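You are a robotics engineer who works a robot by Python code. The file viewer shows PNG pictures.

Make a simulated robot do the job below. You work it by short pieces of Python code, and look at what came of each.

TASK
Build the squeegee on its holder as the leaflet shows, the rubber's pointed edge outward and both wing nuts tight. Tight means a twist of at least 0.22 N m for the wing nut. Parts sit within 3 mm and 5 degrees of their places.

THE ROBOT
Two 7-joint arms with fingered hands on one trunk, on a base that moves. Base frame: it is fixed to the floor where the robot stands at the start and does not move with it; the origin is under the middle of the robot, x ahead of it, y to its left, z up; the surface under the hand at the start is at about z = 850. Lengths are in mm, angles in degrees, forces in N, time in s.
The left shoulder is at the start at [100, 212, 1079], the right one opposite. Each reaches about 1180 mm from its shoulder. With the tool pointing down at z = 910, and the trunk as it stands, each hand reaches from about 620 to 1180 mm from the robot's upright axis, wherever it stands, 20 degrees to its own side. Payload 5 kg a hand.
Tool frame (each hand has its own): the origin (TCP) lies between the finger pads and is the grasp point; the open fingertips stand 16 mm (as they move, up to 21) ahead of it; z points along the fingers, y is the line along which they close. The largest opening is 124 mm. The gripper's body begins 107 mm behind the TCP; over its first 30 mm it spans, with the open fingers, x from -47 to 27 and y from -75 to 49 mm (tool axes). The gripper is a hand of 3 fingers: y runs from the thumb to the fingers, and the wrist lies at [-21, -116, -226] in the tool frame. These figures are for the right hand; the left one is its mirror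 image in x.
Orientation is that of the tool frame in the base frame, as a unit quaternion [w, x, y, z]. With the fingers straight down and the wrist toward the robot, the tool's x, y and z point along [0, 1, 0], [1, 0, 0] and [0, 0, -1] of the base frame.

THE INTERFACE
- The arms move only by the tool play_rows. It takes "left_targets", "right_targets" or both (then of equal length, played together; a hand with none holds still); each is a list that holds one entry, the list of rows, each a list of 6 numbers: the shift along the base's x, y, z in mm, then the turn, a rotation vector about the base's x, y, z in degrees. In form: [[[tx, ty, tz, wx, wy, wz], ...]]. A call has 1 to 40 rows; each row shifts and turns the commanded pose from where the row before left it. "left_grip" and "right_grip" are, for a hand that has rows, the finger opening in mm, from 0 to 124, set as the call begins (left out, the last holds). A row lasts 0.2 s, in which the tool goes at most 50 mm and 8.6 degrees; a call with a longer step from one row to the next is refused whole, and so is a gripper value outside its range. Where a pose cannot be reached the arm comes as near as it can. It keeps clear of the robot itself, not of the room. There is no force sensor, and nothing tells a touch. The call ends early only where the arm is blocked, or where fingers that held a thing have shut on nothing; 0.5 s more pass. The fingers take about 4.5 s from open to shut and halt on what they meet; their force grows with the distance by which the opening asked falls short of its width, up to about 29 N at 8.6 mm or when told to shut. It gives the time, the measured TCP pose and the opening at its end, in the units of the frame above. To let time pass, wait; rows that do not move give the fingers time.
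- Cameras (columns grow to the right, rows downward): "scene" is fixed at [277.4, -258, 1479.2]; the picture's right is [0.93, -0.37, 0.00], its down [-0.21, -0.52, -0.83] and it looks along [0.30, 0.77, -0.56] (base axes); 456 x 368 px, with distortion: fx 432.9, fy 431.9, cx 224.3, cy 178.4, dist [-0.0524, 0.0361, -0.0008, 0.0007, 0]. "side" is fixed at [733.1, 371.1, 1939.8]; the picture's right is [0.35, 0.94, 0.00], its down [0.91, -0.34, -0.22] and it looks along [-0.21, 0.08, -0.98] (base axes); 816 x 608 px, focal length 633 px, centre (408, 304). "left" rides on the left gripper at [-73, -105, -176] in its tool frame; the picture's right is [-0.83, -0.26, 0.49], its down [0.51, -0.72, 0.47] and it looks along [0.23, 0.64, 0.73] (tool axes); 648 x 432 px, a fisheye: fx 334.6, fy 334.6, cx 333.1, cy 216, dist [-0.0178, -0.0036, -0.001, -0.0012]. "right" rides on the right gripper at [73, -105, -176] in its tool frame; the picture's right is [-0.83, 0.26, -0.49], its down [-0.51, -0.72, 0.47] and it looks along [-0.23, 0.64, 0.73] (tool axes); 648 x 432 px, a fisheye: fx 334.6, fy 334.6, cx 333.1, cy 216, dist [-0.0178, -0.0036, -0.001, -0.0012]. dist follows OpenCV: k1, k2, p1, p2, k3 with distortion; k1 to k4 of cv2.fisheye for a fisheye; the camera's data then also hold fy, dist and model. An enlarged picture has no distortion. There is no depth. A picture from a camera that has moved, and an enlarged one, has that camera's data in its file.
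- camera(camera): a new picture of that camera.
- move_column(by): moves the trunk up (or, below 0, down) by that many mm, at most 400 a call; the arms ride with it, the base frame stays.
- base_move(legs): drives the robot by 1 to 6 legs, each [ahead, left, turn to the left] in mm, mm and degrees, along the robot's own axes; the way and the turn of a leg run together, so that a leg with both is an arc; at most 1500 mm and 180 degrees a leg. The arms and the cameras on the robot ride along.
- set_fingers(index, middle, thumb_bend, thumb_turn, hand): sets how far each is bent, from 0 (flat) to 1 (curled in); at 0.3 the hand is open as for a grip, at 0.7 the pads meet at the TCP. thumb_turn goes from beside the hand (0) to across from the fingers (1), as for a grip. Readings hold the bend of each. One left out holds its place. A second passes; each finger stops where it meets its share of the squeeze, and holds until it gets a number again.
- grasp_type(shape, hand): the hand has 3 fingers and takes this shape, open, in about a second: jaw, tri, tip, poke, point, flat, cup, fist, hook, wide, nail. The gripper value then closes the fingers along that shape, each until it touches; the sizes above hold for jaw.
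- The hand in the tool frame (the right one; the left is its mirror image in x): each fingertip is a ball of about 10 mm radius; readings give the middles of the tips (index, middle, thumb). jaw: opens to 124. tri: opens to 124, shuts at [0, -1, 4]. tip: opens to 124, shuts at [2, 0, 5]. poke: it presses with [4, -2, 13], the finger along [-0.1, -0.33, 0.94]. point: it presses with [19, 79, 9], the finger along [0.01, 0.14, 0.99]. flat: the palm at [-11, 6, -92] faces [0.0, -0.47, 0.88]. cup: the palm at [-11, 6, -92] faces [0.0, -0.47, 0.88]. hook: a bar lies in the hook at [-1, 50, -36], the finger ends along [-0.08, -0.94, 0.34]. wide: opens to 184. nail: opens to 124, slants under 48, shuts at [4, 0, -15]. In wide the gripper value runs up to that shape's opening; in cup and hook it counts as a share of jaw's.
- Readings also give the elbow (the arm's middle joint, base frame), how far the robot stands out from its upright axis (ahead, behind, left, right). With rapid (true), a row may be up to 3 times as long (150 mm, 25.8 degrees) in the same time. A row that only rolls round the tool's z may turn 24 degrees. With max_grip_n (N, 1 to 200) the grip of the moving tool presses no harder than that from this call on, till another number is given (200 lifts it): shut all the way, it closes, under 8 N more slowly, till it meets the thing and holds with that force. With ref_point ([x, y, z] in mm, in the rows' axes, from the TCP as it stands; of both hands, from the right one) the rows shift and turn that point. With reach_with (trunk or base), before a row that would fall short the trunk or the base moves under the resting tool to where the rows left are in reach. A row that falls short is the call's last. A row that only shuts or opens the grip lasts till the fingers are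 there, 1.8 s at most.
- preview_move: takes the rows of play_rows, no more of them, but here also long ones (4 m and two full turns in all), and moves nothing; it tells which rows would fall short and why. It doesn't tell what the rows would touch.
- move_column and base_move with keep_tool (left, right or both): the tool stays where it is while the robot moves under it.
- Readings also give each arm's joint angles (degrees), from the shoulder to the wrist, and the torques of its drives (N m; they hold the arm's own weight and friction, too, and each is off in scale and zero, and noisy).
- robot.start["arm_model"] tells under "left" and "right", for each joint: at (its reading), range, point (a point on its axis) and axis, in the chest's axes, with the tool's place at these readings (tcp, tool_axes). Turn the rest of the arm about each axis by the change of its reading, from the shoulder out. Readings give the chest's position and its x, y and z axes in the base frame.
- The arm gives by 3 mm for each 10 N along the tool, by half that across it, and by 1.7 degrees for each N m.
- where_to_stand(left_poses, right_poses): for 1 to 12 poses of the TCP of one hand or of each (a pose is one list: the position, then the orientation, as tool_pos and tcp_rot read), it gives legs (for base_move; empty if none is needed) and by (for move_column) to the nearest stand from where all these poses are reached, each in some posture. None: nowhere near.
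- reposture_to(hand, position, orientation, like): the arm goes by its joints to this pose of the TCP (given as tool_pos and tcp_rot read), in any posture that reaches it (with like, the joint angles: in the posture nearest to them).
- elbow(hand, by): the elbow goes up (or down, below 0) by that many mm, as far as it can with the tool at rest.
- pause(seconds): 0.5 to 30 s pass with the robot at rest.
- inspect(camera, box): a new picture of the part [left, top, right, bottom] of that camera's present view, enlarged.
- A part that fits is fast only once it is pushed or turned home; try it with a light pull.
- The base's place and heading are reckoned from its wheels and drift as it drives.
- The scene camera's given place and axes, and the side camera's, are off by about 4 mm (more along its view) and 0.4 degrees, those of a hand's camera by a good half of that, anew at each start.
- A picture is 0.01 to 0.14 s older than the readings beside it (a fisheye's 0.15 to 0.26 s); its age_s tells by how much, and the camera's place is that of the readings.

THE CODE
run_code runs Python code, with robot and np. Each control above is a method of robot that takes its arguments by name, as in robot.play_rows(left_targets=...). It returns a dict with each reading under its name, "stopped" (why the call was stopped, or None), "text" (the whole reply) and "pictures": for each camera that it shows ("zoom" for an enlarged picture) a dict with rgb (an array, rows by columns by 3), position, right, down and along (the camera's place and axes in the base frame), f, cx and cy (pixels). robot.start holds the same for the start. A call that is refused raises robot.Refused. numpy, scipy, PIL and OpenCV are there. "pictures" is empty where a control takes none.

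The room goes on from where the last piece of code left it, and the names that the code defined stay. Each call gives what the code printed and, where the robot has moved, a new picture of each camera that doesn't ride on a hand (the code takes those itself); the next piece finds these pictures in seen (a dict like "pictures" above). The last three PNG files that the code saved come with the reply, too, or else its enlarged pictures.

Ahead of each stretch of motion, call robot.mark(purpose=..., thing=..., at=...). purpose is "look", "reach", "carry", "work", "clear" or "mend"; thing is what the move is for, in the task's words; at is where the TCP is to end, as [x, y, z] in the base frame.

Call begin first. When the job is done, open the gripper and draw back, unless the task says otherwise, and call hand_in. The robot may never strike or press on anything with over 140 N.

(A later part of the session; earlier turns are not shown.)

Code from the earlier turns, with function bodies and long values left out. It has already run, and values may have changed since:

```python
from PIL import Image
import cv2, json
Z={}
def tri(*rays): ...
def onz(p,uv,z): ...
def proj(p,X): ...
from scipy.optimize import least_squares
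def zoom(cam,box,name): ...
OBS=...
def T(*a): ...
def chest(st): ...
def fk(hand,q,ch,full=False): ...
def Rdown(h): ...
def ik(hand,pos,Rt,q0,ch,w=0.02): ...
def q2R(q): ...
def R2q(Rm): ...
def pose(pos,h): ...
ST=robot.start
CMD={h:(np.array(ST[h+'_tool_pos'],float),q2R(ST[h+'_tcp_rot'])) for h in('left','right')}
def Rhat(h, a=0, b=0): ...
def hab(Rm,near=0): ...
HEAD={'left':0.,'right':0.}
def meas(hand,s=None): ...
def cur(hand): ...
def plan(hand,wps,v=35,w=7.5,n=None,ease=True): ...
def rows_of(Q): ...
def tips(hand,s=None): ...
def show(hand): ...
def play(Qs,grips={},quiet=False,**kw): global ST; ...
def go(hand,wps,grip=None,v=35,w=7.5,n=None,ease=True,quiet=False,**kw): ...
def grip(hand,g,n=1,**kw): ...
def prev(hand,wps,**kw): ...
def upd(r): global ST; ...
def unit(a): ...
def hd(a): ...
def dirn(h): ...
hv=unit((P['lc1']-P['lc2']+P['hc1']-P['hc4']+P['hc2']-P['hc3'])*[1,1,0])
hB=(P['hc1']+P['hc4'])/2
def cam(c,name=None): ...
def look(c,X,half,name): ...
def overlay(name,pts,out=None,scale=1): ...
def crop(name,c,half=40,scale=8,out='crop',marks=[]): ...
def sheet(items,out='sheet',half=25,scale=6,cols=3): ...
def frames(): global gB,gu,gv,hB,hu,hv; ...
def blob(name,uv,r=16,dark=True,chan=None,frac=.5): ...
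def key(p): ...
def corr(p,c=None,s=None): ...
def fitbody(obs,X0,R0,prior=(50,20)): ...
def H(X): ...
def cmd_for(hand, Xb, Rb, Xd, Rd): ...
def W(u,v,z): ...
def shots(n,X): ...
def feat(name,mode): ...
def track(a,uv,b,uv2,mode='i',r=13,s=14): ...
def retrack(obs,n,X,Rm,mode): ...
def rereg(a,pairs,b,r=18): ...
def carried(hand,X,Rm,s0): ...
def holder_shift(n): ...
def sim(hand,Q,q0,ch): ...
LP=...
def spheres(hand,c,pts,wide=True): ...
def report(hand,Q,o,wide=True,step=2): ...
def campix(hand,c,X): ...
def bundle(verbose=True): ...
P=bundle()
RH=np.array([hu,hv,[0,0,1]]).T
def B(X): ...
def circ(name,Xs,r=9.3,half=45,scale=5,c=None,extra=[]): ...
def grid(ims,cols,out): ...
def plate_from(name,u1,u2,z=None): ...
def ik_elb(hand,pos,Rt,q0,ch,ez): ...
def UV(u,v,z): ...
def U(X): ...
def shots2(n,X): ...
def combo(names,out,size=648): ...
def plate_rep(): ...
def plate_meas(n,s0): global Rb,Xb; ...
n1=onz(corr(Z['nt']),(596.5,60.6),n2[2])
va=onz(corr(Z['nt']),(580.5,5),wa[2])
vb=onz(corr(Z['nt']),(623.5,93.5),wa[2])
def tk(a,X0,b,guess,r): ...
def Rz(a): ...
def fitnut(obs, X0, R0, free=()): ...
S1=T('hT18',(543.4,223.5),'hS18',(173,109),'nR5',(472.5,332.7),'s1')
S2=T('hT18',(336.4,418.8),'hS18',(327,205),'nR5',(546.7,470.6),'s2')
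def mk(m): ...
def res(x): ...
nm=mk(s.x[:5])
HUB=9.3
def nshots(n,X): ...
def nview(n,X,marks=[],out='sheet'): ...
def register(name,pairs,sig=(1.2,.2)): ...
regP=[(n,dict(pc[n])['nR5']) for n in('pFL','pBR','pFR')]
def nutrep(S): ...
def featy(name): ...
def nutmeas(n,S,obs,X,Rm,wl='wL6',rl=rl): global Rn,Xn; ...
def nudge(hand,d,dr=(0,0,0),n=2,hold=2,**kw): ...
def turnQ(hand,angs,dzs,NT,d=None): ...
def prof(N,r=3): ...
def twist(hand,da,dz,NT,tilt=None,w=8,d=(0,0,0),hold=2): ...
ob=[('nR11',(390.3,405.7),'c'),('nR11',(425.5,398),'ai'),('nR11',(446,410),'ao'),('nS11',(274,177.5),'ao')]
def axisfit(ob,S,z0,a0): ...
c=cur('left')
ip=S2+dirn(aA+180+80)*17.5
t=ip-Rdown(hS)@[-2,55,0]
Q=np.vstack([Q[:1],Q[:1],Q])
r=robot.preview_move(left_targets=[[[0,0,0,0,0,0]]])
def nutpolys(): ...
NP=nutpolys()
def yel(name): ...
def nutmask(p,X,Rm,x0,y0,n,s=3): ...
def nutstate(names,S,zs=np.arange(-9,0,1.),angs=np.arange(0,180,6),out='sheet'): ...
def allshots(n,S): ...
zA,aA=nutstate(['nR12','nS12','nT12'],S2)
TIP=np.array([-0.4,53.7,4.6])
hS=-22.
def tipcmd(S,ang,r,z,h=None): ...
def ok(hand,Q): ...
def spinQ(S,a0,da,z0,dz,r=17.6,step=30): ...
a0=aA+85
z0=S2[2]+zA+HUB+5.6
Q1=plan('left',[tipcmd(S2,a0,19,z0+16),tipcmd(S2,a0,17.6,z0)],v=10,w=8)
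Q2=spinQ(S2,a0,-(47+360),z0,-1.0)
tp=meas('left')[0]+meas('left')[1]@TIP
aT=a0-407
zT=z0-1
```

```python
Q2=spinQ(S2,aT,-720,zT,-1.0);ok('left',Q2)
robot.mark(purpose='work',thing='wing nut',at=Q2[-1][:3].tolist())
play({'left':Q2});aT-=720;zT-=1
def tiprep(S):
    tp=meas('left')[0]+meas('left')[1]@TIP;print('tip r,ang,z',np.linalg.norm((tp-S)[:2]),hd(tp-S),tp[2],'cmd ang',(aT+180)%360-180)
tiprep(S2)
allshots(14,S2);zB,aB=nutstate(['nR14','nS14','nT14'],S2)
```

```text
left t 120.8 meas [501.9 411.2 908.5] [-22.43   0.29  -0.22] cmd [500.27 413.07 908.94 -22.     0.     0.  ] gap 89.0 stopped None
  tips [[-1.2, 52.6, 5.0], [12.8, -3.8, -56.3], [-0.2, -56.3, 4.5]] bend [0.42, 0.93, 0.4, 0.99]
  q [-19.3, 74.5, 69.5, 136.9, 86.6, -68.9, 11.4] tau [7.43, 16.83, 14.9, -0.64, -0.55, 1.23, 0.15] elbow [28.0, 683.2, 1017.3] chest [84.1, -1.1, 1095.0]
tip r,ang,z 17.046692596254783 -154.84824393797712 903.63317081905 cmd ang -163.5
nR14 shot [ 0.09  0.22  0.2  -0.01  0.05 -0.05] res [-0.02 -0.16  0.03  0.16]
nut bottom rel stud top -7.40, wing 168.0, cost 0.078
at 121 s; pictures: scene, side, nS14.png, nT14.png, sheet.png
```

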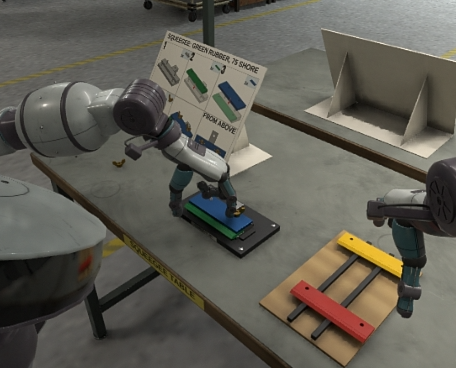

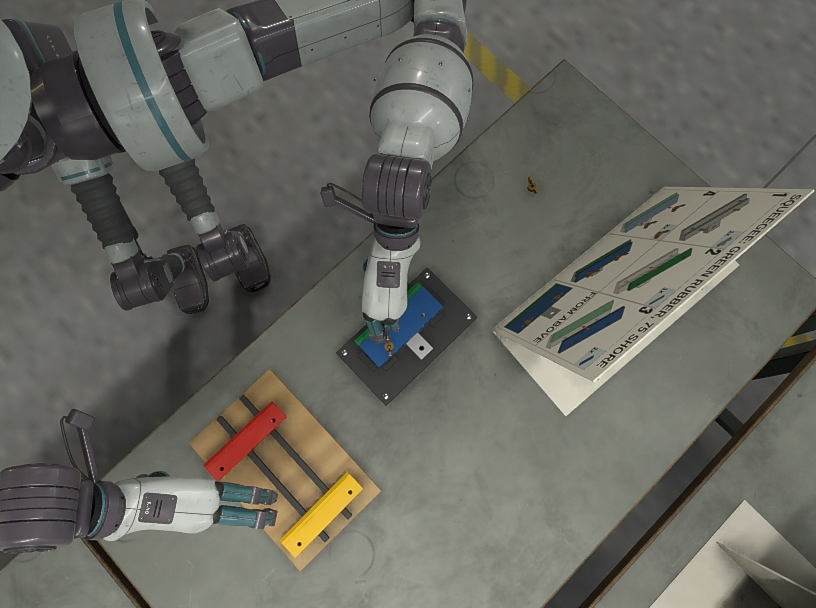

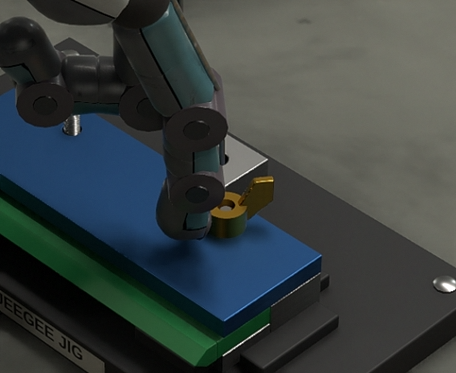

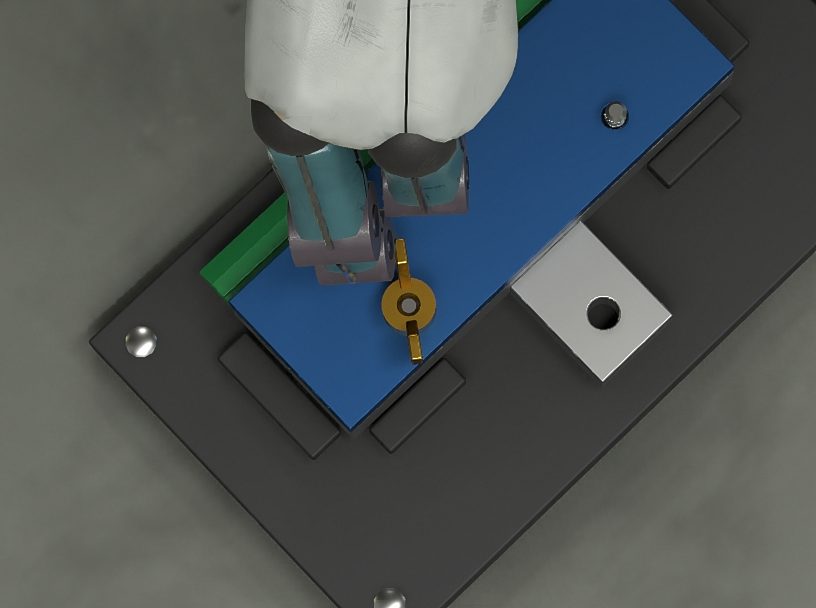

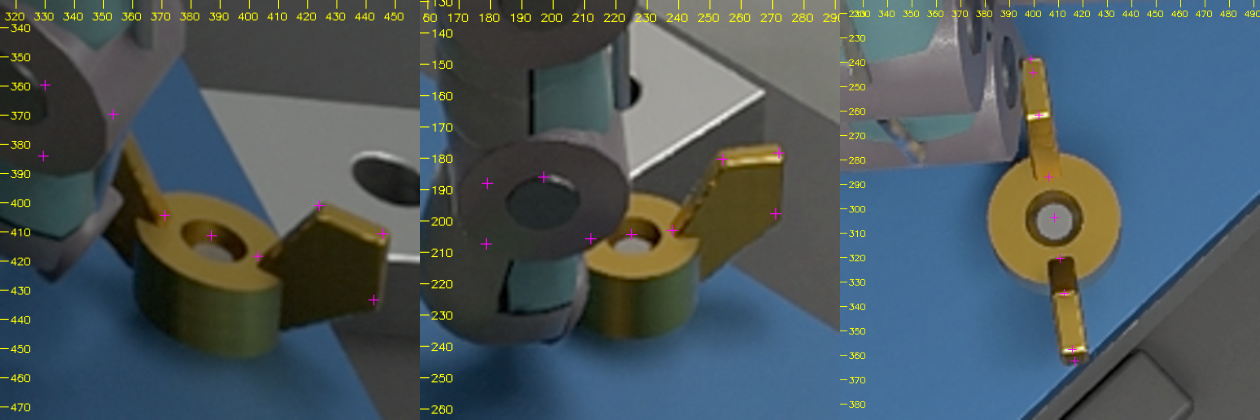

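```python
Q2=spinQ(S2,aT,-185,zT,-0.3);ok('left',Q2)
robot.mark(purpose='work',thing='wing nut',at=Q2[-1][:3].tolist())
play({'left':Q2});aT-=185;zT-=.3
tiprep(S2)
allshots(15,S2);zB,aB=nutstate(['nR15','nS15','nT15'],S2)
c=cur('left');h1=hd(vb-va)+90+2.5
t=n1+Rdown(h1)@[4.3,1,0];print(h1,t)
Q=prev('left',[c+np.r_[dirn(aT+90)[:2]*1.5,25,1,0,0],[c[0]-15,c[1]+40,950,c[3]+14],[420,620,935,50],[t[0]+3,t[1]-10,905,h1-3],[t[0],t[1],872,h1]],v=30,w=8)
o=sim('left',Q,ST['left_joint angles'],chest(ST));report('left',Q,o,wide=False)
```

```text
left t 123.3 meas [534.9 421.7 908.9] [-22.18   0.35  -0.32] cmd [534.39 421.57 908.64 -22.     0.     0.  ] gap 91.6 stopped None
  tips [[1.5, 56.1, 4.9], [12.8, -3.8, -56.3], [-0.2, -56.3, 4.5]] bend [0.39, 0.93, 0.4, 0.99]
  q [-18.7, 78.3, 67.1, 132.6, 86.2, -66.7, 11.2] tau [10.4, 18.72, 14.57, 1.66, 0.38, 1.75, 0.25] elbow [54.0, 689.2, 1036.6] chest [84.3, -0.7, 1094.9]
tip r,ang,z 17.99120684535342 11.117711654060354 903.9735989187038 cmd ang 11.5
nR15 shot [-0.39 -0.09 -0.19  0.04 -0.09 -0.03] res [-0.06 -0.04  0.02  0.03]
nut bottom rel stud top -8.00, wing 158.5, cost 0.086
94.23203840299117 [369.83 746.02 859.56]
19 rows: every row is in reach
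left fingertips at the last pose, as now bent (base frame): [[365.0, 801.0, 867.0], [357.0, 741.0, 930.0], [374.0, 690.0, 869.0]]
0 [534. 422. 909. -22.] q [-19.  78.  67. 133.  86. -67.  11.] e 0.0 elb [  53.  686. 1033.] leaf 157 0
2 [534. 424. 937. -20.] q [-17.  79.  70. 132.  87. -70.  13.] e 0.0 elb [  59.  687. 1036.] leaf 161 0
4 [516. 469. 950.  -5.] q [-16.  74.  73. 134.  81. -77.  24.] e 0.0 elb [  30.  681. 1016.] leaf 121 0
6 [491. 511. 948.  10.] q [-17.  70.  76. 135.  75. -83.  35.] e 0.0 elb [ -0. 672. 997.] leaf 98 0
8 [462. 552. 944.  25.] q [-18.  66.  78. 137.  68. -89.  44.] e 0.0 elb [-27. 662. 981.] leaf 104 0
10 [435. 593. 939.  40.] q [-19.  63.  79. 137.  63. -95.  54.] e 0.0 elb [-48. 653. 971.] leaf 115 0
12 [413. 635. 933.  55.] q [ -20.   62.   80.  135.   57. -101.   63.] e 0.0 elb [-58. 649. 968.] leaf 124 0
14 [395. 676. 927.  70.] q [ -20.   62.   79.  132.   53. -107.   72.] e 0.0 elb [-60. 649. 970.] leaf 132 0
16 [379. 719. 915.  86.] q [ -21.   62.   78.  128.   49. -112.   81.] e 0.0 elb [-59. 650. 972.] leaf 137 0
18 [370. 744. 881.  94.] q [ -22.   61.   74.  125.   45. -111.   87.] e 0.0 elb [-64. 647. 970.] leaf 130 0
19 [370. 746. 872.  94.] q [ -22.   61.   73.  125.   45. -111.   88.] e 0.0 elb [-66. 646. 969.] leaf 128 0
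at 123 s; pictures: scene, side, nS15.png, nT15.png, sheet.png
```

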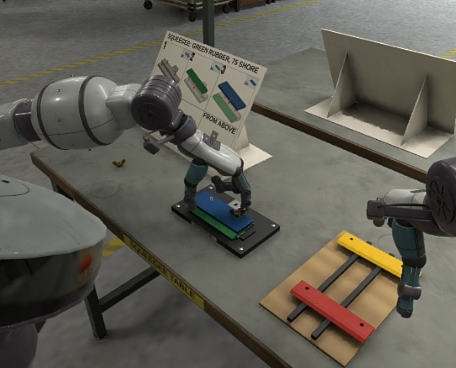

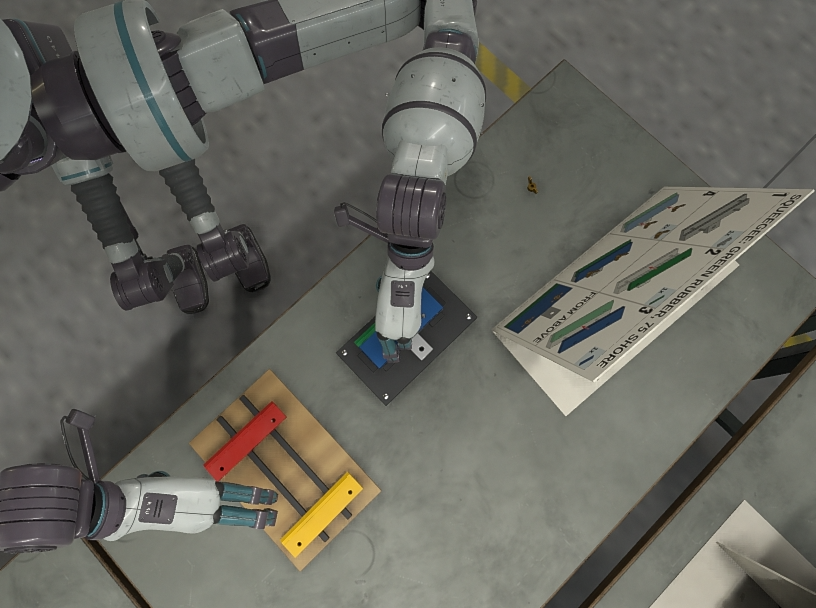

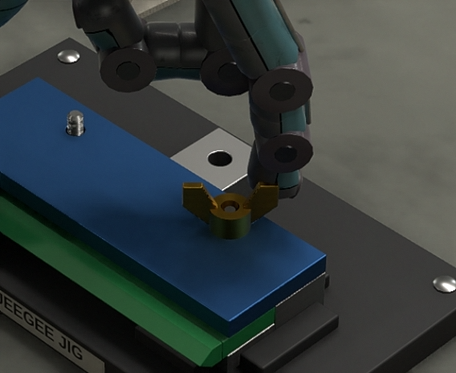

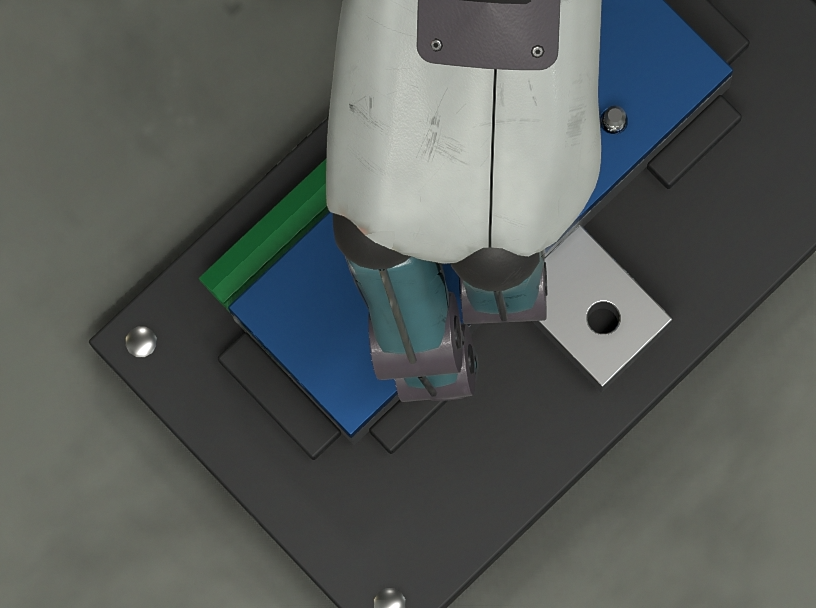

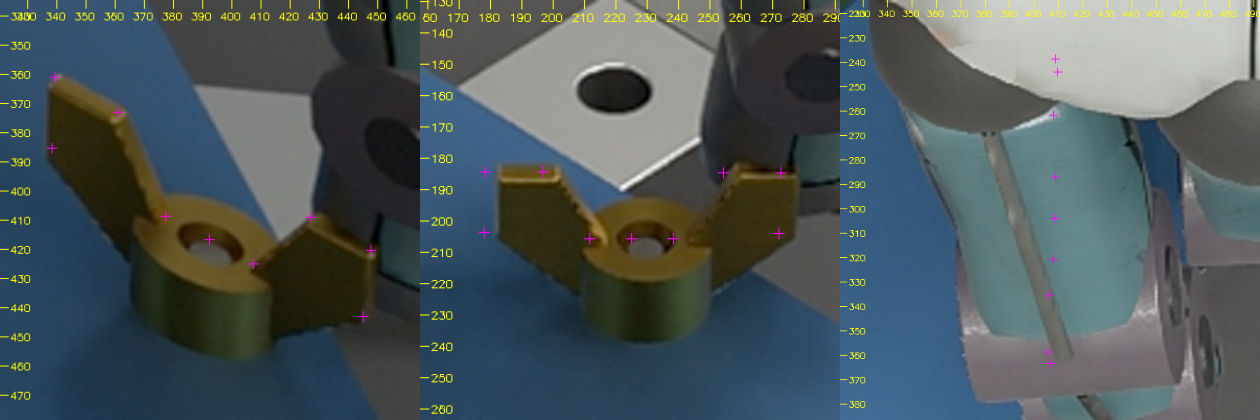

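```python
Q=plan('left',[c+np.r_[(dirn(60)*2+dirn(-22)*4)[:2],26,1,0,0],[c[0]-12,c[1]+40,950,c[3]+14],[420,620,935,50],[t[0]+3,t[1]-10,900,h1-3],[t[0],t[1],866,h1]],v=30,w=8)
Q=np.vstack([Q,Q[-1:],Q[-1:]]);ok('left',Q);print(Q[:4]-Q[0])
robot.mark(purpose='reach',thing='second wing nut',at=[float(t[0]),float(t[1]),845.])
play({'left':Q},{'left':25},max_grip_n=5)
RN=Rdown(h1-2.5);print((tips('left')-n1)@RN)
X=n1+[0,0,12]
look('left',X,70,'mL2');look('scene',X+[0,0,10],38,'mS2');look('side',X,68,'mT2')
for k in('mL2','mS2','mT2'):overlay(k,[n1,va,vb]+list(tips('left')[[0,2]]));print(k,proj(corr(Z[k]),[n1,va,vb]+list(tips('left')[[0,2]])).round(1).tolist())
```

```text
[[ 0.    0.    0.    0.    0.    0.  ]
 [ 2.36  0.02  9.22  0.11  0.    0.  ]
 [ 4.51  0.79 27.95  1.37  0.    0.  ]
 [-4.86 24.04 39.18  8.9   0.    0.  ]]
left t 127.6 meas [369.7 745.3 866.4] [93.55 -0.    0.11] cmd [369.83 746.02 866.    94.23   0.     0.  ] gap 26.2 stopped None
  tips [[-5.2, 23.3, -14.9], [13.0, -4.3, -55.8], [-2.6, -23.0, -15.6]] bend [0.72, 0.93, 0.5, 1.0]
  q [-30.0, 61.9, 77.5, 125.0, 47.6, -107.2, 90.8] tau [-0.22, 13.61, 16.43, 3.03, -1.37, 0.58, 0.13] elbow [-75.2, 649.8, 995.3] chest [84.6, -0.1, 1090.0]
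[[  0.    23.55 -21.74]
 [ 17.23  -4.62 -62.67]
 [  1.13 -22.81 -22.44]]
mL2 [[362.7, 332.5], [238.9, 361.4], [430.5, 260.4], [254.6, 151.9], [319.4, 430.9]]
mS2 [[234.8, 229.2], [194.0, 219.5], [269.4, 203.8], [217.2, 162.5], [236.2, 212.2]]
mT2 [[402.7, 318.8], [385.3, 258.5], [432.0, 354.5], [487.9, 261.6], [345.8, 312.2]]
at 128 s; pictures: scene, side, mL2.png, mS2.png, mT2.png
```

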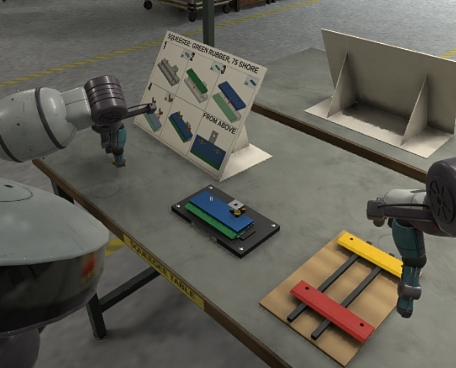

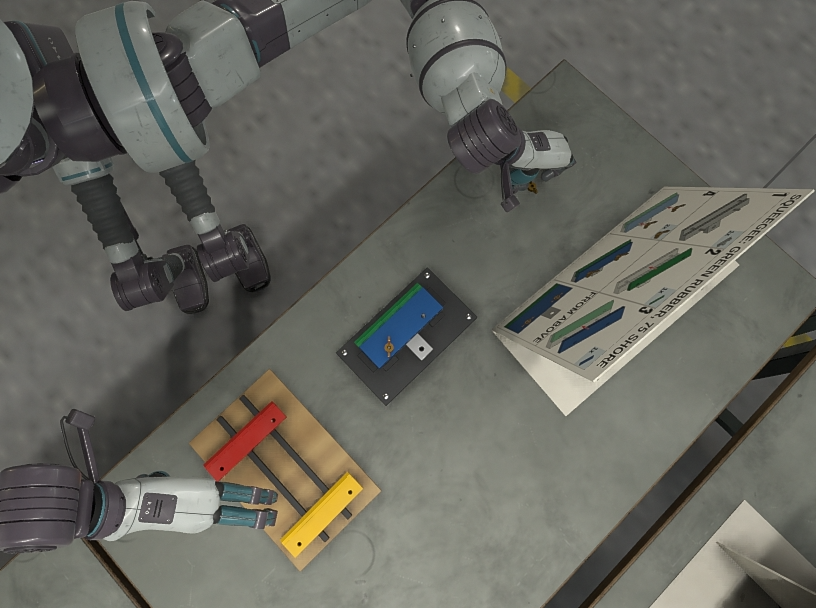

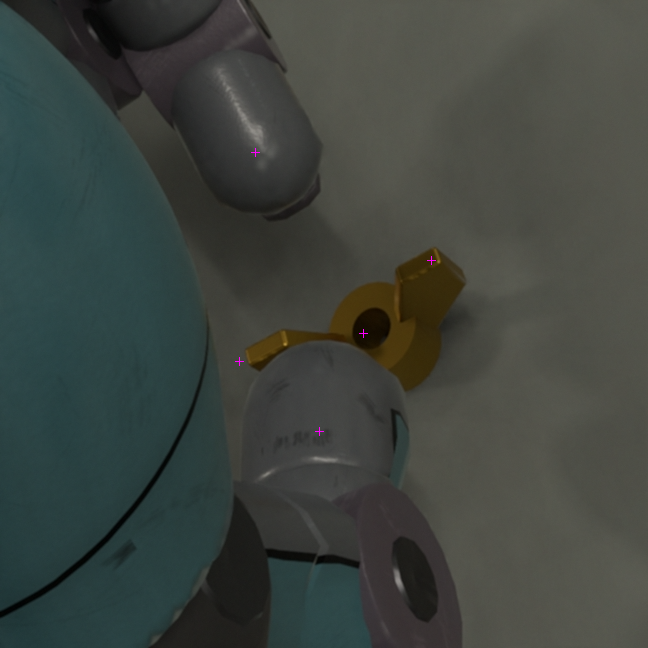

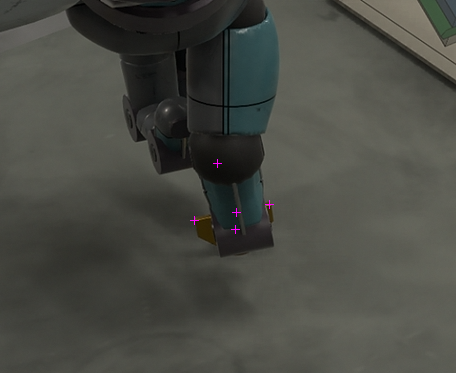

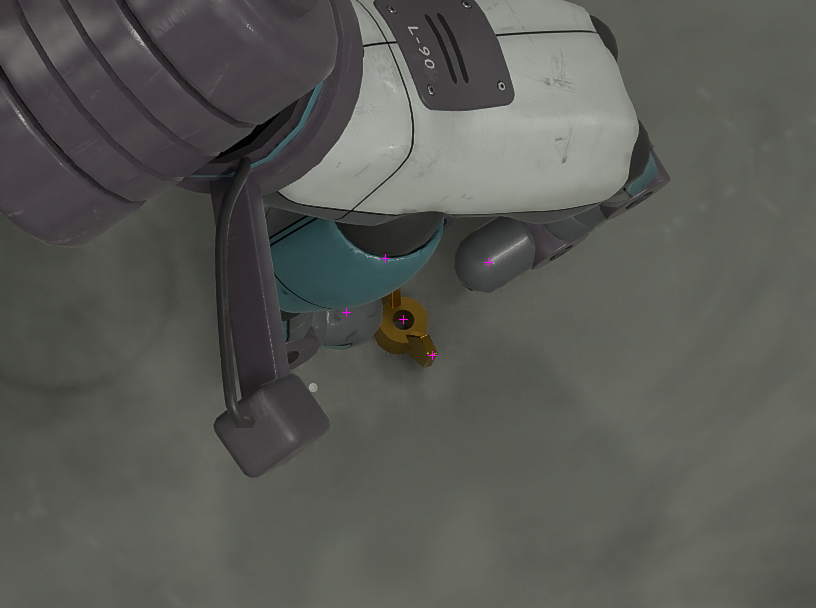

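```python
print('left camera seen from above at',proj(corr(Z['mT2']),Z['mL2']['position']))
P['n1']=n1;P['va']=va;P['vb']=vb
register('mL2',[('n1',(371.5,328)),('va',(248,360)),('vb',(438,255))])
ti=T('mL2',(256,149),'mT2',(485.5,262.5),'index');tt=T('mL2',(324,419),'mT2',(349,315),'thumb')
a,b=(ti-n1)@RN,(tt-n1)@RN;print(a,b)
m=(a+b)/2
c=cur('left');t=c+np.r_[-(RN@[m[0],m[1]-0.6,0])[:2],0,0.6,0,0];t[2]=c[2]+m[2]+1.0;print(t)
assert 843<t[2]<847.5
robot.mark(purpose='reach',thing='second wing nut',at=t[:3].tolist())
Q=plan('left',[t],v=8);play({'left':np.vstack([Q,Q[-1:]])})
print((tips('left')-n1)@RN)
look('left',n1,70,'mL3');look('side',n1,68,'mT3')
```

```text
left camera seen from above at [[293.82 418.38]]
mL2 shot [-0.57  0.53  0.07 -0.   -0.06  0.67] res [-0.29  0.53 -0.16 -1.22  0.42  0.41]
index [374.36 766.86 884.49] [0.21, 0.21]
thumb [377.01 720.36 889.36] [0.47, 0.47]
[ -0.82  21.51 -24.93] [ -2.07 -25.05 -29.81]
[368.31 748.35 839.63  94.83   0.     0.  ]
Traceback (most recent call last):
  File "code79", line 9, in <module>
    assert 843<t[2]<847.5
           ^^^^^^^^^^^^^^
AssertionError
at 128 s; pictures: none, as the robot has not moved
```

```python
zt=tips('left')[[0,2],2].mean()+0.4
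A=[(onz(corr(Z[k]),uv,zt)-n1)@RN for k,uv in[('mL2',(256,149)),('mT2',(485.5,262.5)),('mL2',(324,419)),('mT2',(349,315))]];print(np.array(A))
m=np.mean(A,axis=0)
c=cur('left');t=c+np.r_[-(RN@[m[0],m[1]-0.6,0])[:2],0,0.6,0,0];t[2]=c[2]+m[2]+1.2;print(t)
assert 843<t[2]<847.5
robot.mark(purpose='reach',thing='second wing nut',at=t[:3].tolist())
Q=plan('left',[t],v=8);play({'left':np.vstack([Q,Q[-1:]])})
print((tips('left')-n1)@RN)
look('left',n1,70,'mL3');look('side',n1,68,'mT3')
```

```text
[[  0.47  23.44 -22.49]
 [ -0.23  22.48 -22.49]
 [  1.59 -21.47 -22.49]
 [ -0.06 -22.31 -22.49]]
[370.27 746.1  844.71  94.83   0.     0.  ]
left t 129.2 meas [368.8 745.9 845. ] [94.59 -0.    0.11] cmd [370.27 746.1  844.71  94.83   0.     0.  ] gap 26.2 stopped None
  tips [[-5.2, 23.3, -14.9], [13.0, -4.3, -55.8], [-2.6, -23.0, -15.6]] bend [0.72, 0.93, 0.5, 1.0]
  q [-30.0, 61.5, 74.8, 124.9, 46.4, -105.9, 92.7] tau [0.17, 14.07, 15.84, 2.78, -1.21, 0.49, 0.17] elbow [-79.6, 645.3, 992.0] chest [84.5, -0.1, 1090.0]
[[  1.31  24.25  -0.34]
 [ 18.03  -4.22 -41.27]
 [  1.6  -22.12  -1.04]]
at 129 s; pictures: scene, side, mL3.png, mT3.png
```

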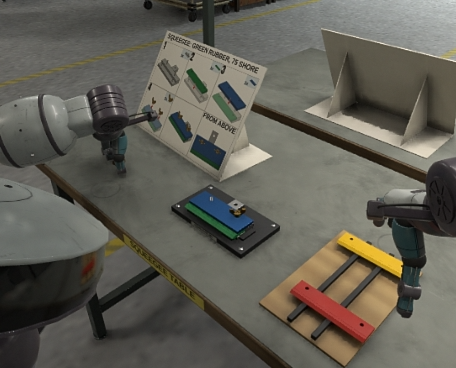

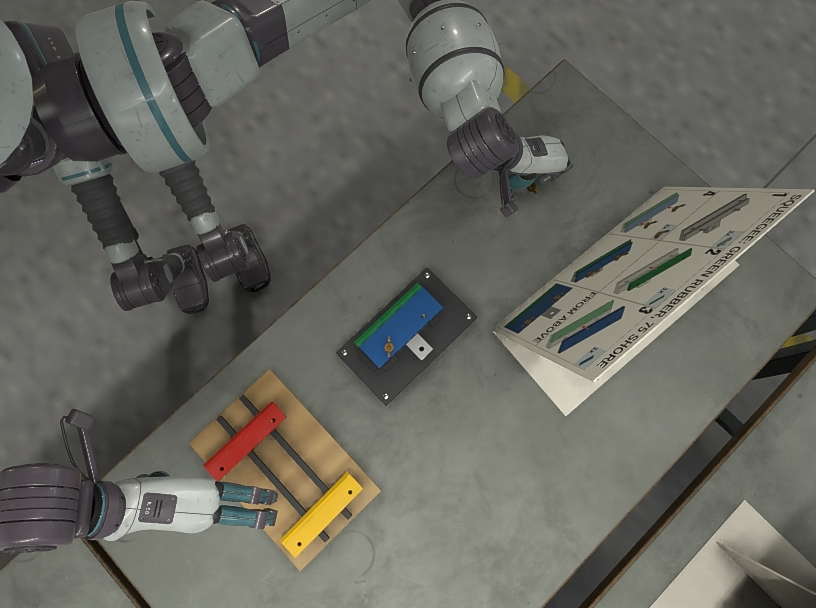

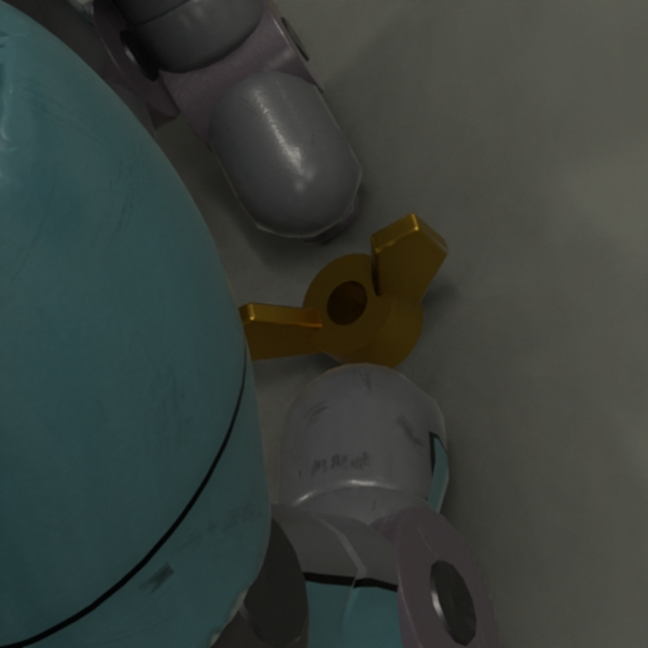

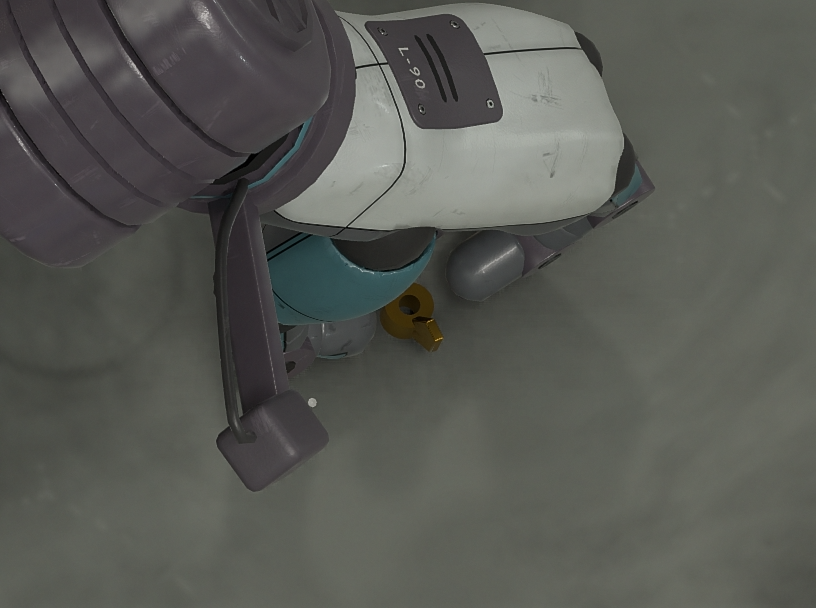

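```python
c=cur('left');t=c+np.r_[0,0,-0.5,0,0,0]
play({'left':np.array([c]+[t]*8)},{'left':0},max_grip_n=5)
assert 6<ST['left_finger_gap']<16
c=cur('left')
robot.mark(purpose='carry',thing='second wing nut',at=[float(S1[0]),float(S1[1]),890.])
play({'left':np.array([c+np.r_[0,0,dz,0,0,0] for dz in(0,3,10,18,26,32,32)])})
X=n1+[0,0,35]
look('left',X,70,'mL5');look('side',X,68,'mT5');look('scene',X,38,'mS5')
look('side',hB,68,'hT19');look('scene',hB+[0,0,10],38,'hS19')
uvT=track('hT18',(543.4,223.5),'hT19',(543.4,223.5),'i',11,10);uvS=track('hS18',(173,109),'hS19',(173,109),'i',9,8)
S1n=T('hT19',uvT,'hS19',uvS,'s1');print((S1n-S1)@RH)
grid([crop('mL5',proj(corr(Z['mL5']),X)[0],140,2,None),crop('mT5',proj(corr(Z['mT5']),X)[0],70,4,None),crop('mS5',proj(corr(Z['mS5']),X)[0],56,5,None)],3,'sheet')
```

```text
left t 131.9 meas [369.  746.  844.8] [94.59 -0.    0.11] cmd [370.27 746.1  844.21  94.83   0.     0.  ] gap 9.0 stopped None
  tips [[-6.2, 13.0, -14.2], [13.8, -4.2, -64.4], [-2.8, -17.3, -17.6]] bend [0.74, 0.97, 0.5, 1.0]
  q [-30.0, 61.5, 74.8, 124.9, 46.4, -105.8, 92.7] tau [-0.77, 14.83, 15.54, 3.29, -1.15, 0.35, 0.15] elbow [-76.8, 647.3, 990.0] chest [84.5, -0.2, 1090.0]
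left t 133.4 meas [368.8 746.6 875.7] [94.59 -0.    0.11] cmd [370.27 746.1  876.21  94.83   0.     0.  ] gap 6.6 stopped None
  tips [[-5.8, 12.8, -14.1], [13.8, -4.2, -64.4], [-3.3, -16.8, -15.4]] bend [0.74, 0.97, 0.5, 1.0]
  q [-29.7, 62.3, 78.6, 124.9, 48.2, -108.8, 91.1] tau [0.11, 15.31, 16.56, 2.32, -1.26, 0.38, 0.16] elbow [-73.1, 652.5, 996.5] chest [84.5, -0.1, 1090.2]
weak hS18 (173, 109) 0.7075957655906677
s1 [534.89 471.16 895.32] [1.52, 1.52]
[-0.14  0.19 -0.31]
at 133 s; pictures: scene, side, hT19.png, hS19.png, sheet.png
```

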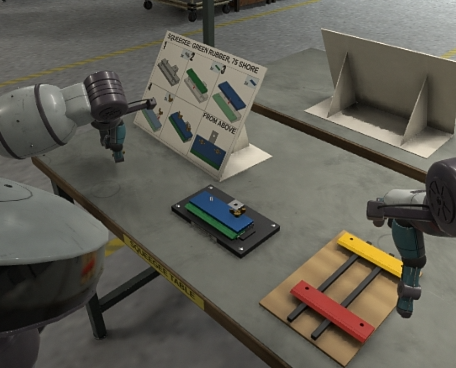

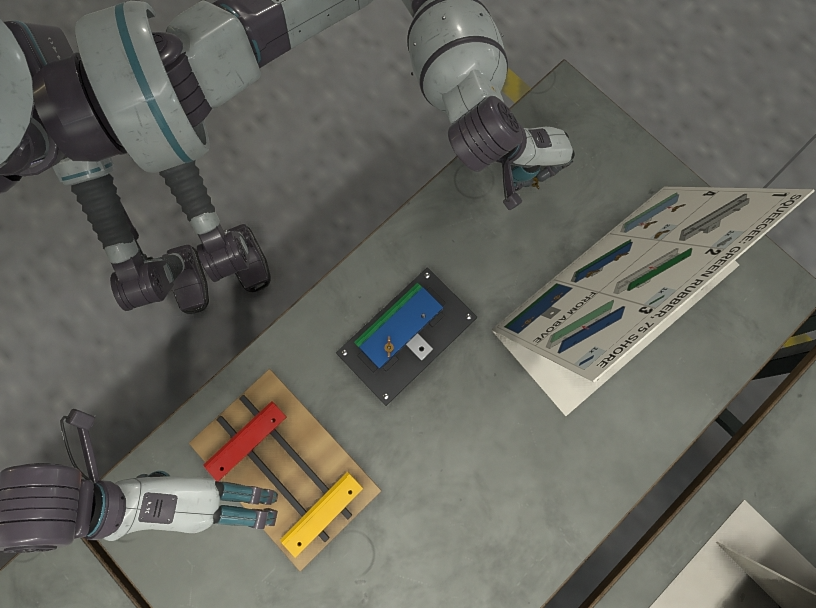

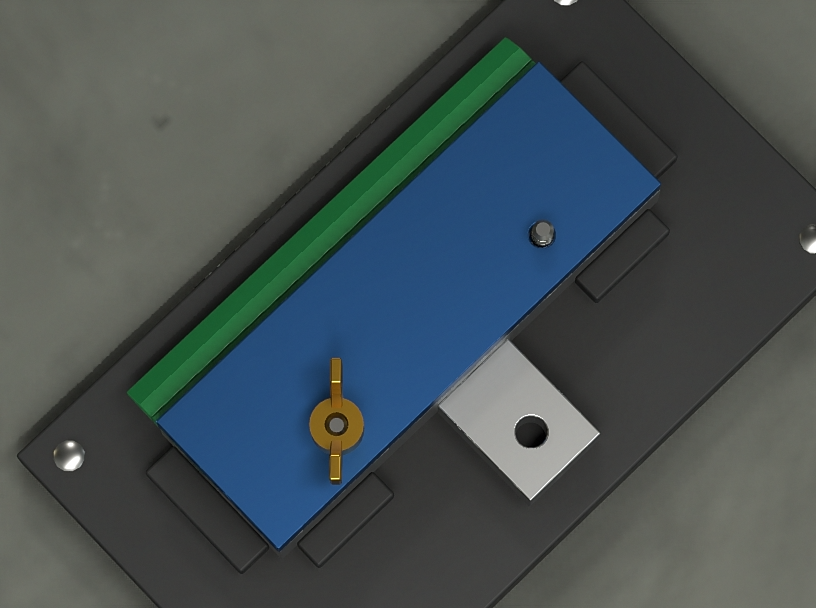

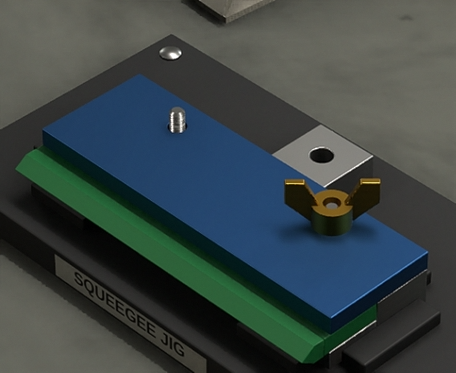

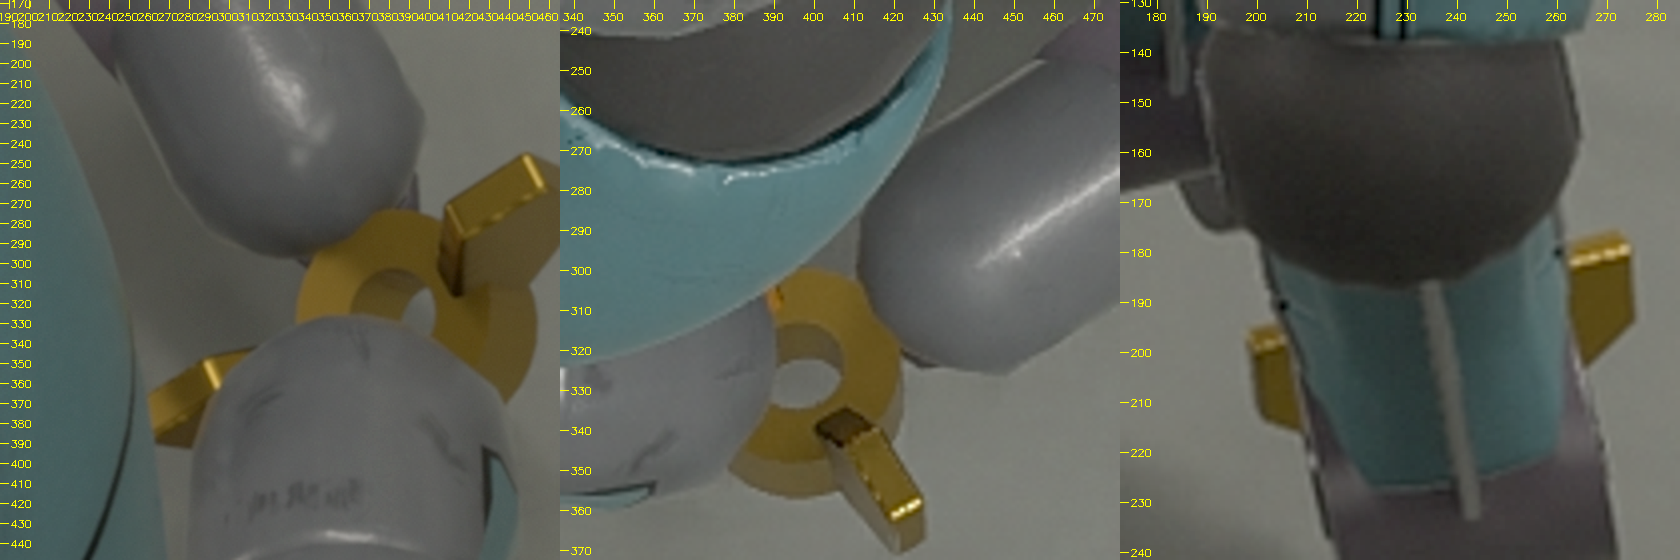

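```python
ob=[('mL5',(453,254),'bo'),('mL5',(413,278),'bi'),('mL5',(292,357),'ai'),('mL5',(261,376),'ao'),('mL5',(411,310),'br'),('mL5',(382.5,324),'c'),
('mT5',(422.5,360),'bo'),('mT5',(412.5,341),'bi'),('mT5',(397,324.5),'c'),('mT5',(424,369),'bl'),('mS5',(273.5,177.5),'bo'),('mS5',(275.5,191),'bl'),('mS5',(199,197),'ao'),('mS5',(200.5,212),'al')]
obsm5=[(k,uv,nm[n]) for k,uv,n in ob]
Xn,Rn=fitnut(obsm5,n1+[0,0,31],Rz(182),('mL5',))
p,Rm=meas('left');print(Xn,'in tool',Rm.T@(Xn-p),'axis in tool',np.degrees(Rm.T@Rn[:,2])[:2],'wing',hd(Rn[:,0]))
print('tips in nut',(tips('left')[[0,2]]-Xn)@Rn)
it=[('hT19',(543,229)),('hS19',(177,109.5)),('hT19',(336.5,425)),('hS19',(331,205))];sheet(it,cols=4,half=20,scale=8)
```

```text
rms 0.94 max 3.5 shift [ 12.12 -12.69] sd [0.11 0.16 0.2  0.81 0.5  0.46]
[376.55 742.66 887.02] in tool [ -7.38  -4.55 -11.33] axis in tool [  2.25 -13.71] wing -174.56880092259846
tips in nut [[  1.2  -17.54  -1.4 ]
 [  4.08  10.82   7.04]]
at 133 s; pictures: sheet.png
```

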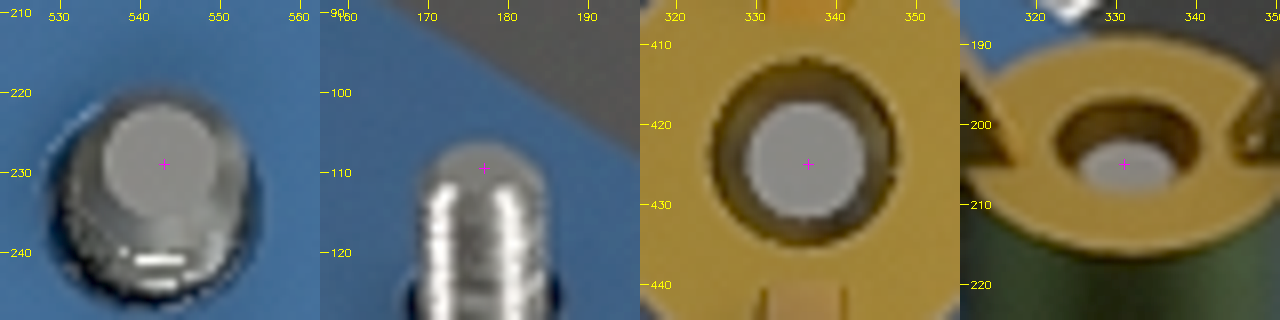

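```python
S1=T('hT19',(542.4,228.3),'hS19',(176.8,109.5),'s1');S2=onz(corr(Z['hT19']),(336,424.4),S2[2]);print(S1,S2)
upd(robot.pause(seconds=1.0));show('left')
look('left',X,70,'mL6');look('side',X,68,'mT6');look('scene',X,38,'mS6')
o=[]
for k,uv,m in obsm5:
    k2=k[:2]+'6';g=np.array(uv)+proj(corr(Z[k2]),Xn)[0]-proj(corr(Z[k]),Xn)[0];u2=track(k,uv,k2,g,'b',22 if k[1]=='L' else 8,10);o.append((k2,u2,m));print(k,(u2-g).round(1),end='; ')
Xn,Rn=fitnut(o,Xn,Rz(182),('mL6',))
p,Rm=meas('left');print(Xn,'in tool',Rm.T@(Xn-p),'axis in tool',np.degrees(Rm.T@Rn[:,2])[:2],'wing',hd(Rn[:,0]))
cam('right','R2');print(proj(corr(Z['R2']),Xn))
uv=proj(corr(Z['R2']),Xn)[0]
```

```text
s1 [536.42 470.28 895.84] [0.06, 0.06]
[536.42 470.28 895.84] [568.25 396.89 895.74]
left t 134.4 meas [368.9 746.5 875.8] [94.59 -0.    0.11] cmd [370.27 746.1  876.21  94.83   0.     0.  ] gap 6.5 stopped None
  tips [[-5.8, 12.8, -14.1], [12.6, -3.0, -65.9], [-3.3, -16.8, -15.4]] bend [0.74, 0.98, 0.5, 1.0]
  q [-29.7, 62.4, 78.6, 124.9, 48.2, -108.9, 91.0] tau [-0.21, 14.99, 15.94, 2.37, -1.3, 0.51, 0.24] elbow [-73.1, 652.5, 996.5] chest [84.5, -0.1, 1090.2]
mL5 [-1.6  2.4]; mL5 [-1.4  1.4]; mL5 [-2.4 -0.6]; mL5 [-2.3 -1.6]; mL5 [-1.6  0.6]; mL5 [-1.7  0.4]; mT5 [-0.8 -0.4]; mT5 [-0.7  0.1]; mT5 [-0.2 -0.4]; mT5 [-0.7 -0.4]; mS5 [-0.4 -0.1]; mS5 [-0.4  0.4]; mS5 [-0.6 -0.4]; mS5 [-0.6 -0.4]; rms 0.91 max 3.5 shift [ 11.56 -12.49] sd [0.11 0.16 0.19 0.8  0.5  0.46]
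[376.38 742.68 887.09] in tool [ -7.13  -4.41 -11.3 ] axis in tool [  2.32 -13.72] wing -175.3706048084218
[[116.   -32.64]]
at 134 s; pictures: scene, side, mT6.png, mS6.png, R2.png
```

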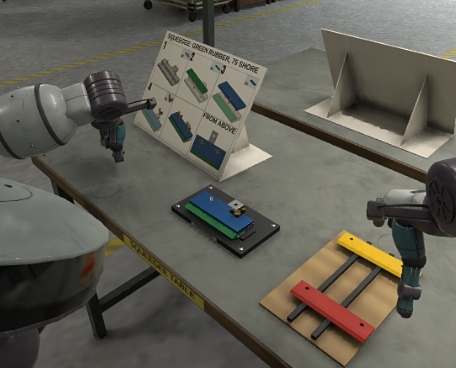

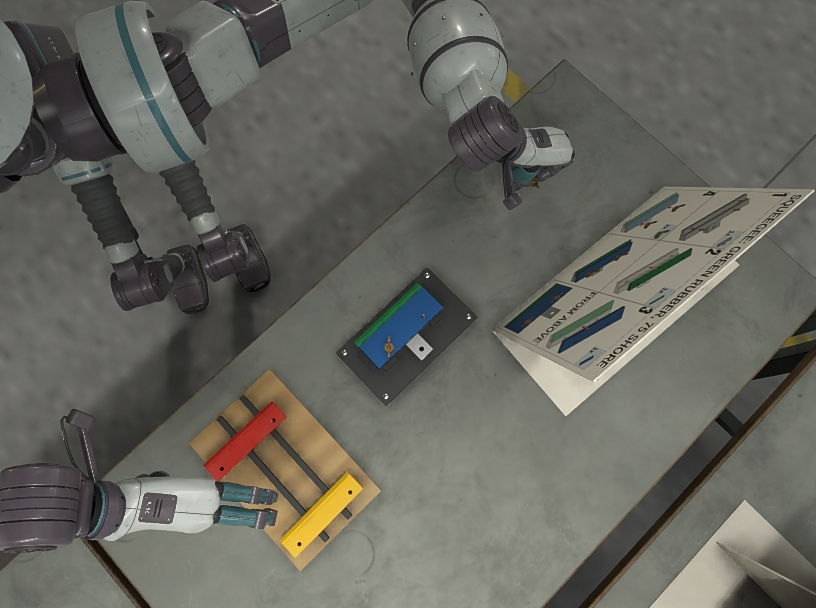

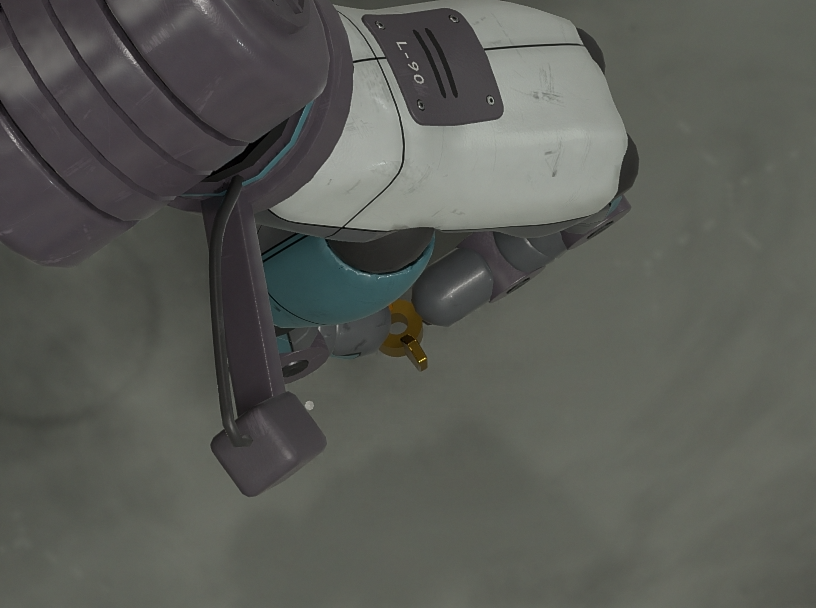

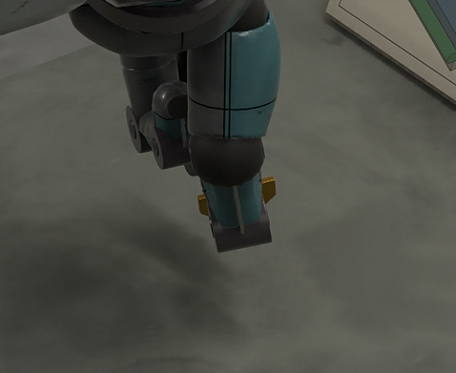

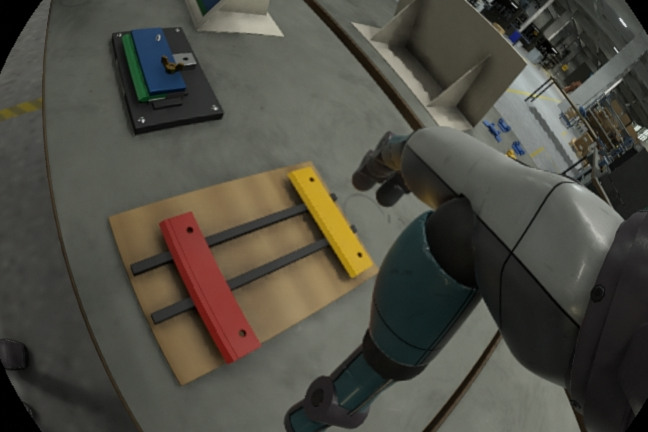

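```python
HUB=9.3
wing=hd(Rn[:,0])%360-(94.8-28)
c0=cur('left');HEAD['left']=60
c=cmd_for('left',Xn,Rn,S1+[0,0,HUB+6],Rz(wing));HEAD['left']=c0[3];print(c)
Q=plan('left',[[c0[0]+14,c0[1]-32,900,*(c0[3:]*.85+c[3:]*.15)],[c[0]-16,c[1]+16,912,*(c0[3:]*.05+c[3:]*.95)],c],v=28,w=7);Q=np.vstack([Q,Q[-1:],Q[-1:]])
ok('left',Q);o=sim('left',Q,ST['left_joint angles'],chest(ST));report('left',Q,o,wide=False)
mind=min(min(np.linalg.norm(LP-p,axis=1).min()-r for p,r in spheres('left',q,oo[2],False)) for q,oo in zip(Q,o));assert mind>40,mind
s0=ST
robot.mark(purpose='carry',thing='second wing nut',at=[float(c[0]),float(c[1]),float(c[2]-7)])
play({'left':Q})
nshots(20,S1+[0,0,10]);look('left',S1-hv*25,140,'wL20')
regJ=[('rvFL',OBS['rvFL']['hR11']),('jFL',OBS['jFL']['hR11'])]
rereg('hR11',regJ,'nR20',r=14)
Xp,Rp=carried('left',Xn,Rn,s0);print((Xp-S1)@RH,np.degrees(Rp[:,2]@RH)[:2])
nview(20,S1+[0,0,10],[S1]+[Xp+Rp@np.array(m) for m in nm.values()])
combo(['nR20','nS20'],'c1')
```

```text
[535.71 477.37 899.82  28.04  13.85   2.33]
0 [370. 746. 876.  95.] q [ -30.   62.   79.  125.   48. -109.   91.] e 0.0 elb [-71. 652. 995.] leaf 129 0
2 [378. 727. 894.  89.] q [ -29.   63.   81.  126.   51. -109.   86.] e 0.0 elb [-68. 653. 995.] leaf 128 0
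4 [402. 679. 904.  75.] q [ -28.   64.   82.  129.   56. -106.   79.] e 0.0 elb [-56. 658. 997.] leaf 116 0
6 [428. 631. 908.  63.] q [ -27.   67.   81.  131.   62. -103.   74.] e 0.0 elb [ -34.  666. 1005.] leaf 101 0
8 [456. 584. 910.  52.] q [ -27.   71.   80.  132.   66. -100.   69.] e 0.0 elb [  -3.  676. 1019.] leaf 86 0
10 [486. 538. 912.  41.] q [-27.  77.  79. 132.  70. -97.  66.] e 0.0 elb [  38.  686. 1038.] leaf 70 0
12 [519. 494. 912.  32.] q [-27.  83.  77. 131.  74. -93.  63.] e 0.0 elb [  86.  691. 1062.] leaf 62 0
14 [536. 477. 900.  28.] q [-28.  86.  76. 130.  74. -91.  62.] e 0.0 elb [ 108.  691. 1072.] leaf 64 0
16 [536. 477. 900.  28.] q [-28.  86.  76. 130.  74. -91.  62.] e 0.0 elb [ 108.  691. 1072.] leaf 64 0
left t 137.8 meas [536.2 476.6 900.6] [27.73 14.1   2.24] cmd [535.71 477.37 899.82  28.04  13.85   2.33] gap 6.6 stopped None
  tips [[-5.8, 12.8, -14.1], [13.2, -2.9, -67.8], [-3.3, -16.8, -15.4]] bend [0.74, 0.99, 0.5, 1.0]
  q [-26.0, 86.2, 73.6, 129.6, 74.4, -90.8, 61.4] tau [13.41, 14.57, 15.45, -0.11, -0.85, 0.87, 0.15] elbow [106.9, 691.0, 1071.2] chest [84.4, -0.1, 1090.4]
nR20 shot [ 0.12  0.06 -0.    0.    0.04 -0.08] res [ 0.84 -1.33 -0.81  1.32]
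[ 1.29 -1.78 16.52] [0.23 0.16]
at 138 s; pictures: scene, side, wL20.png, sheet.png, c1.png
```

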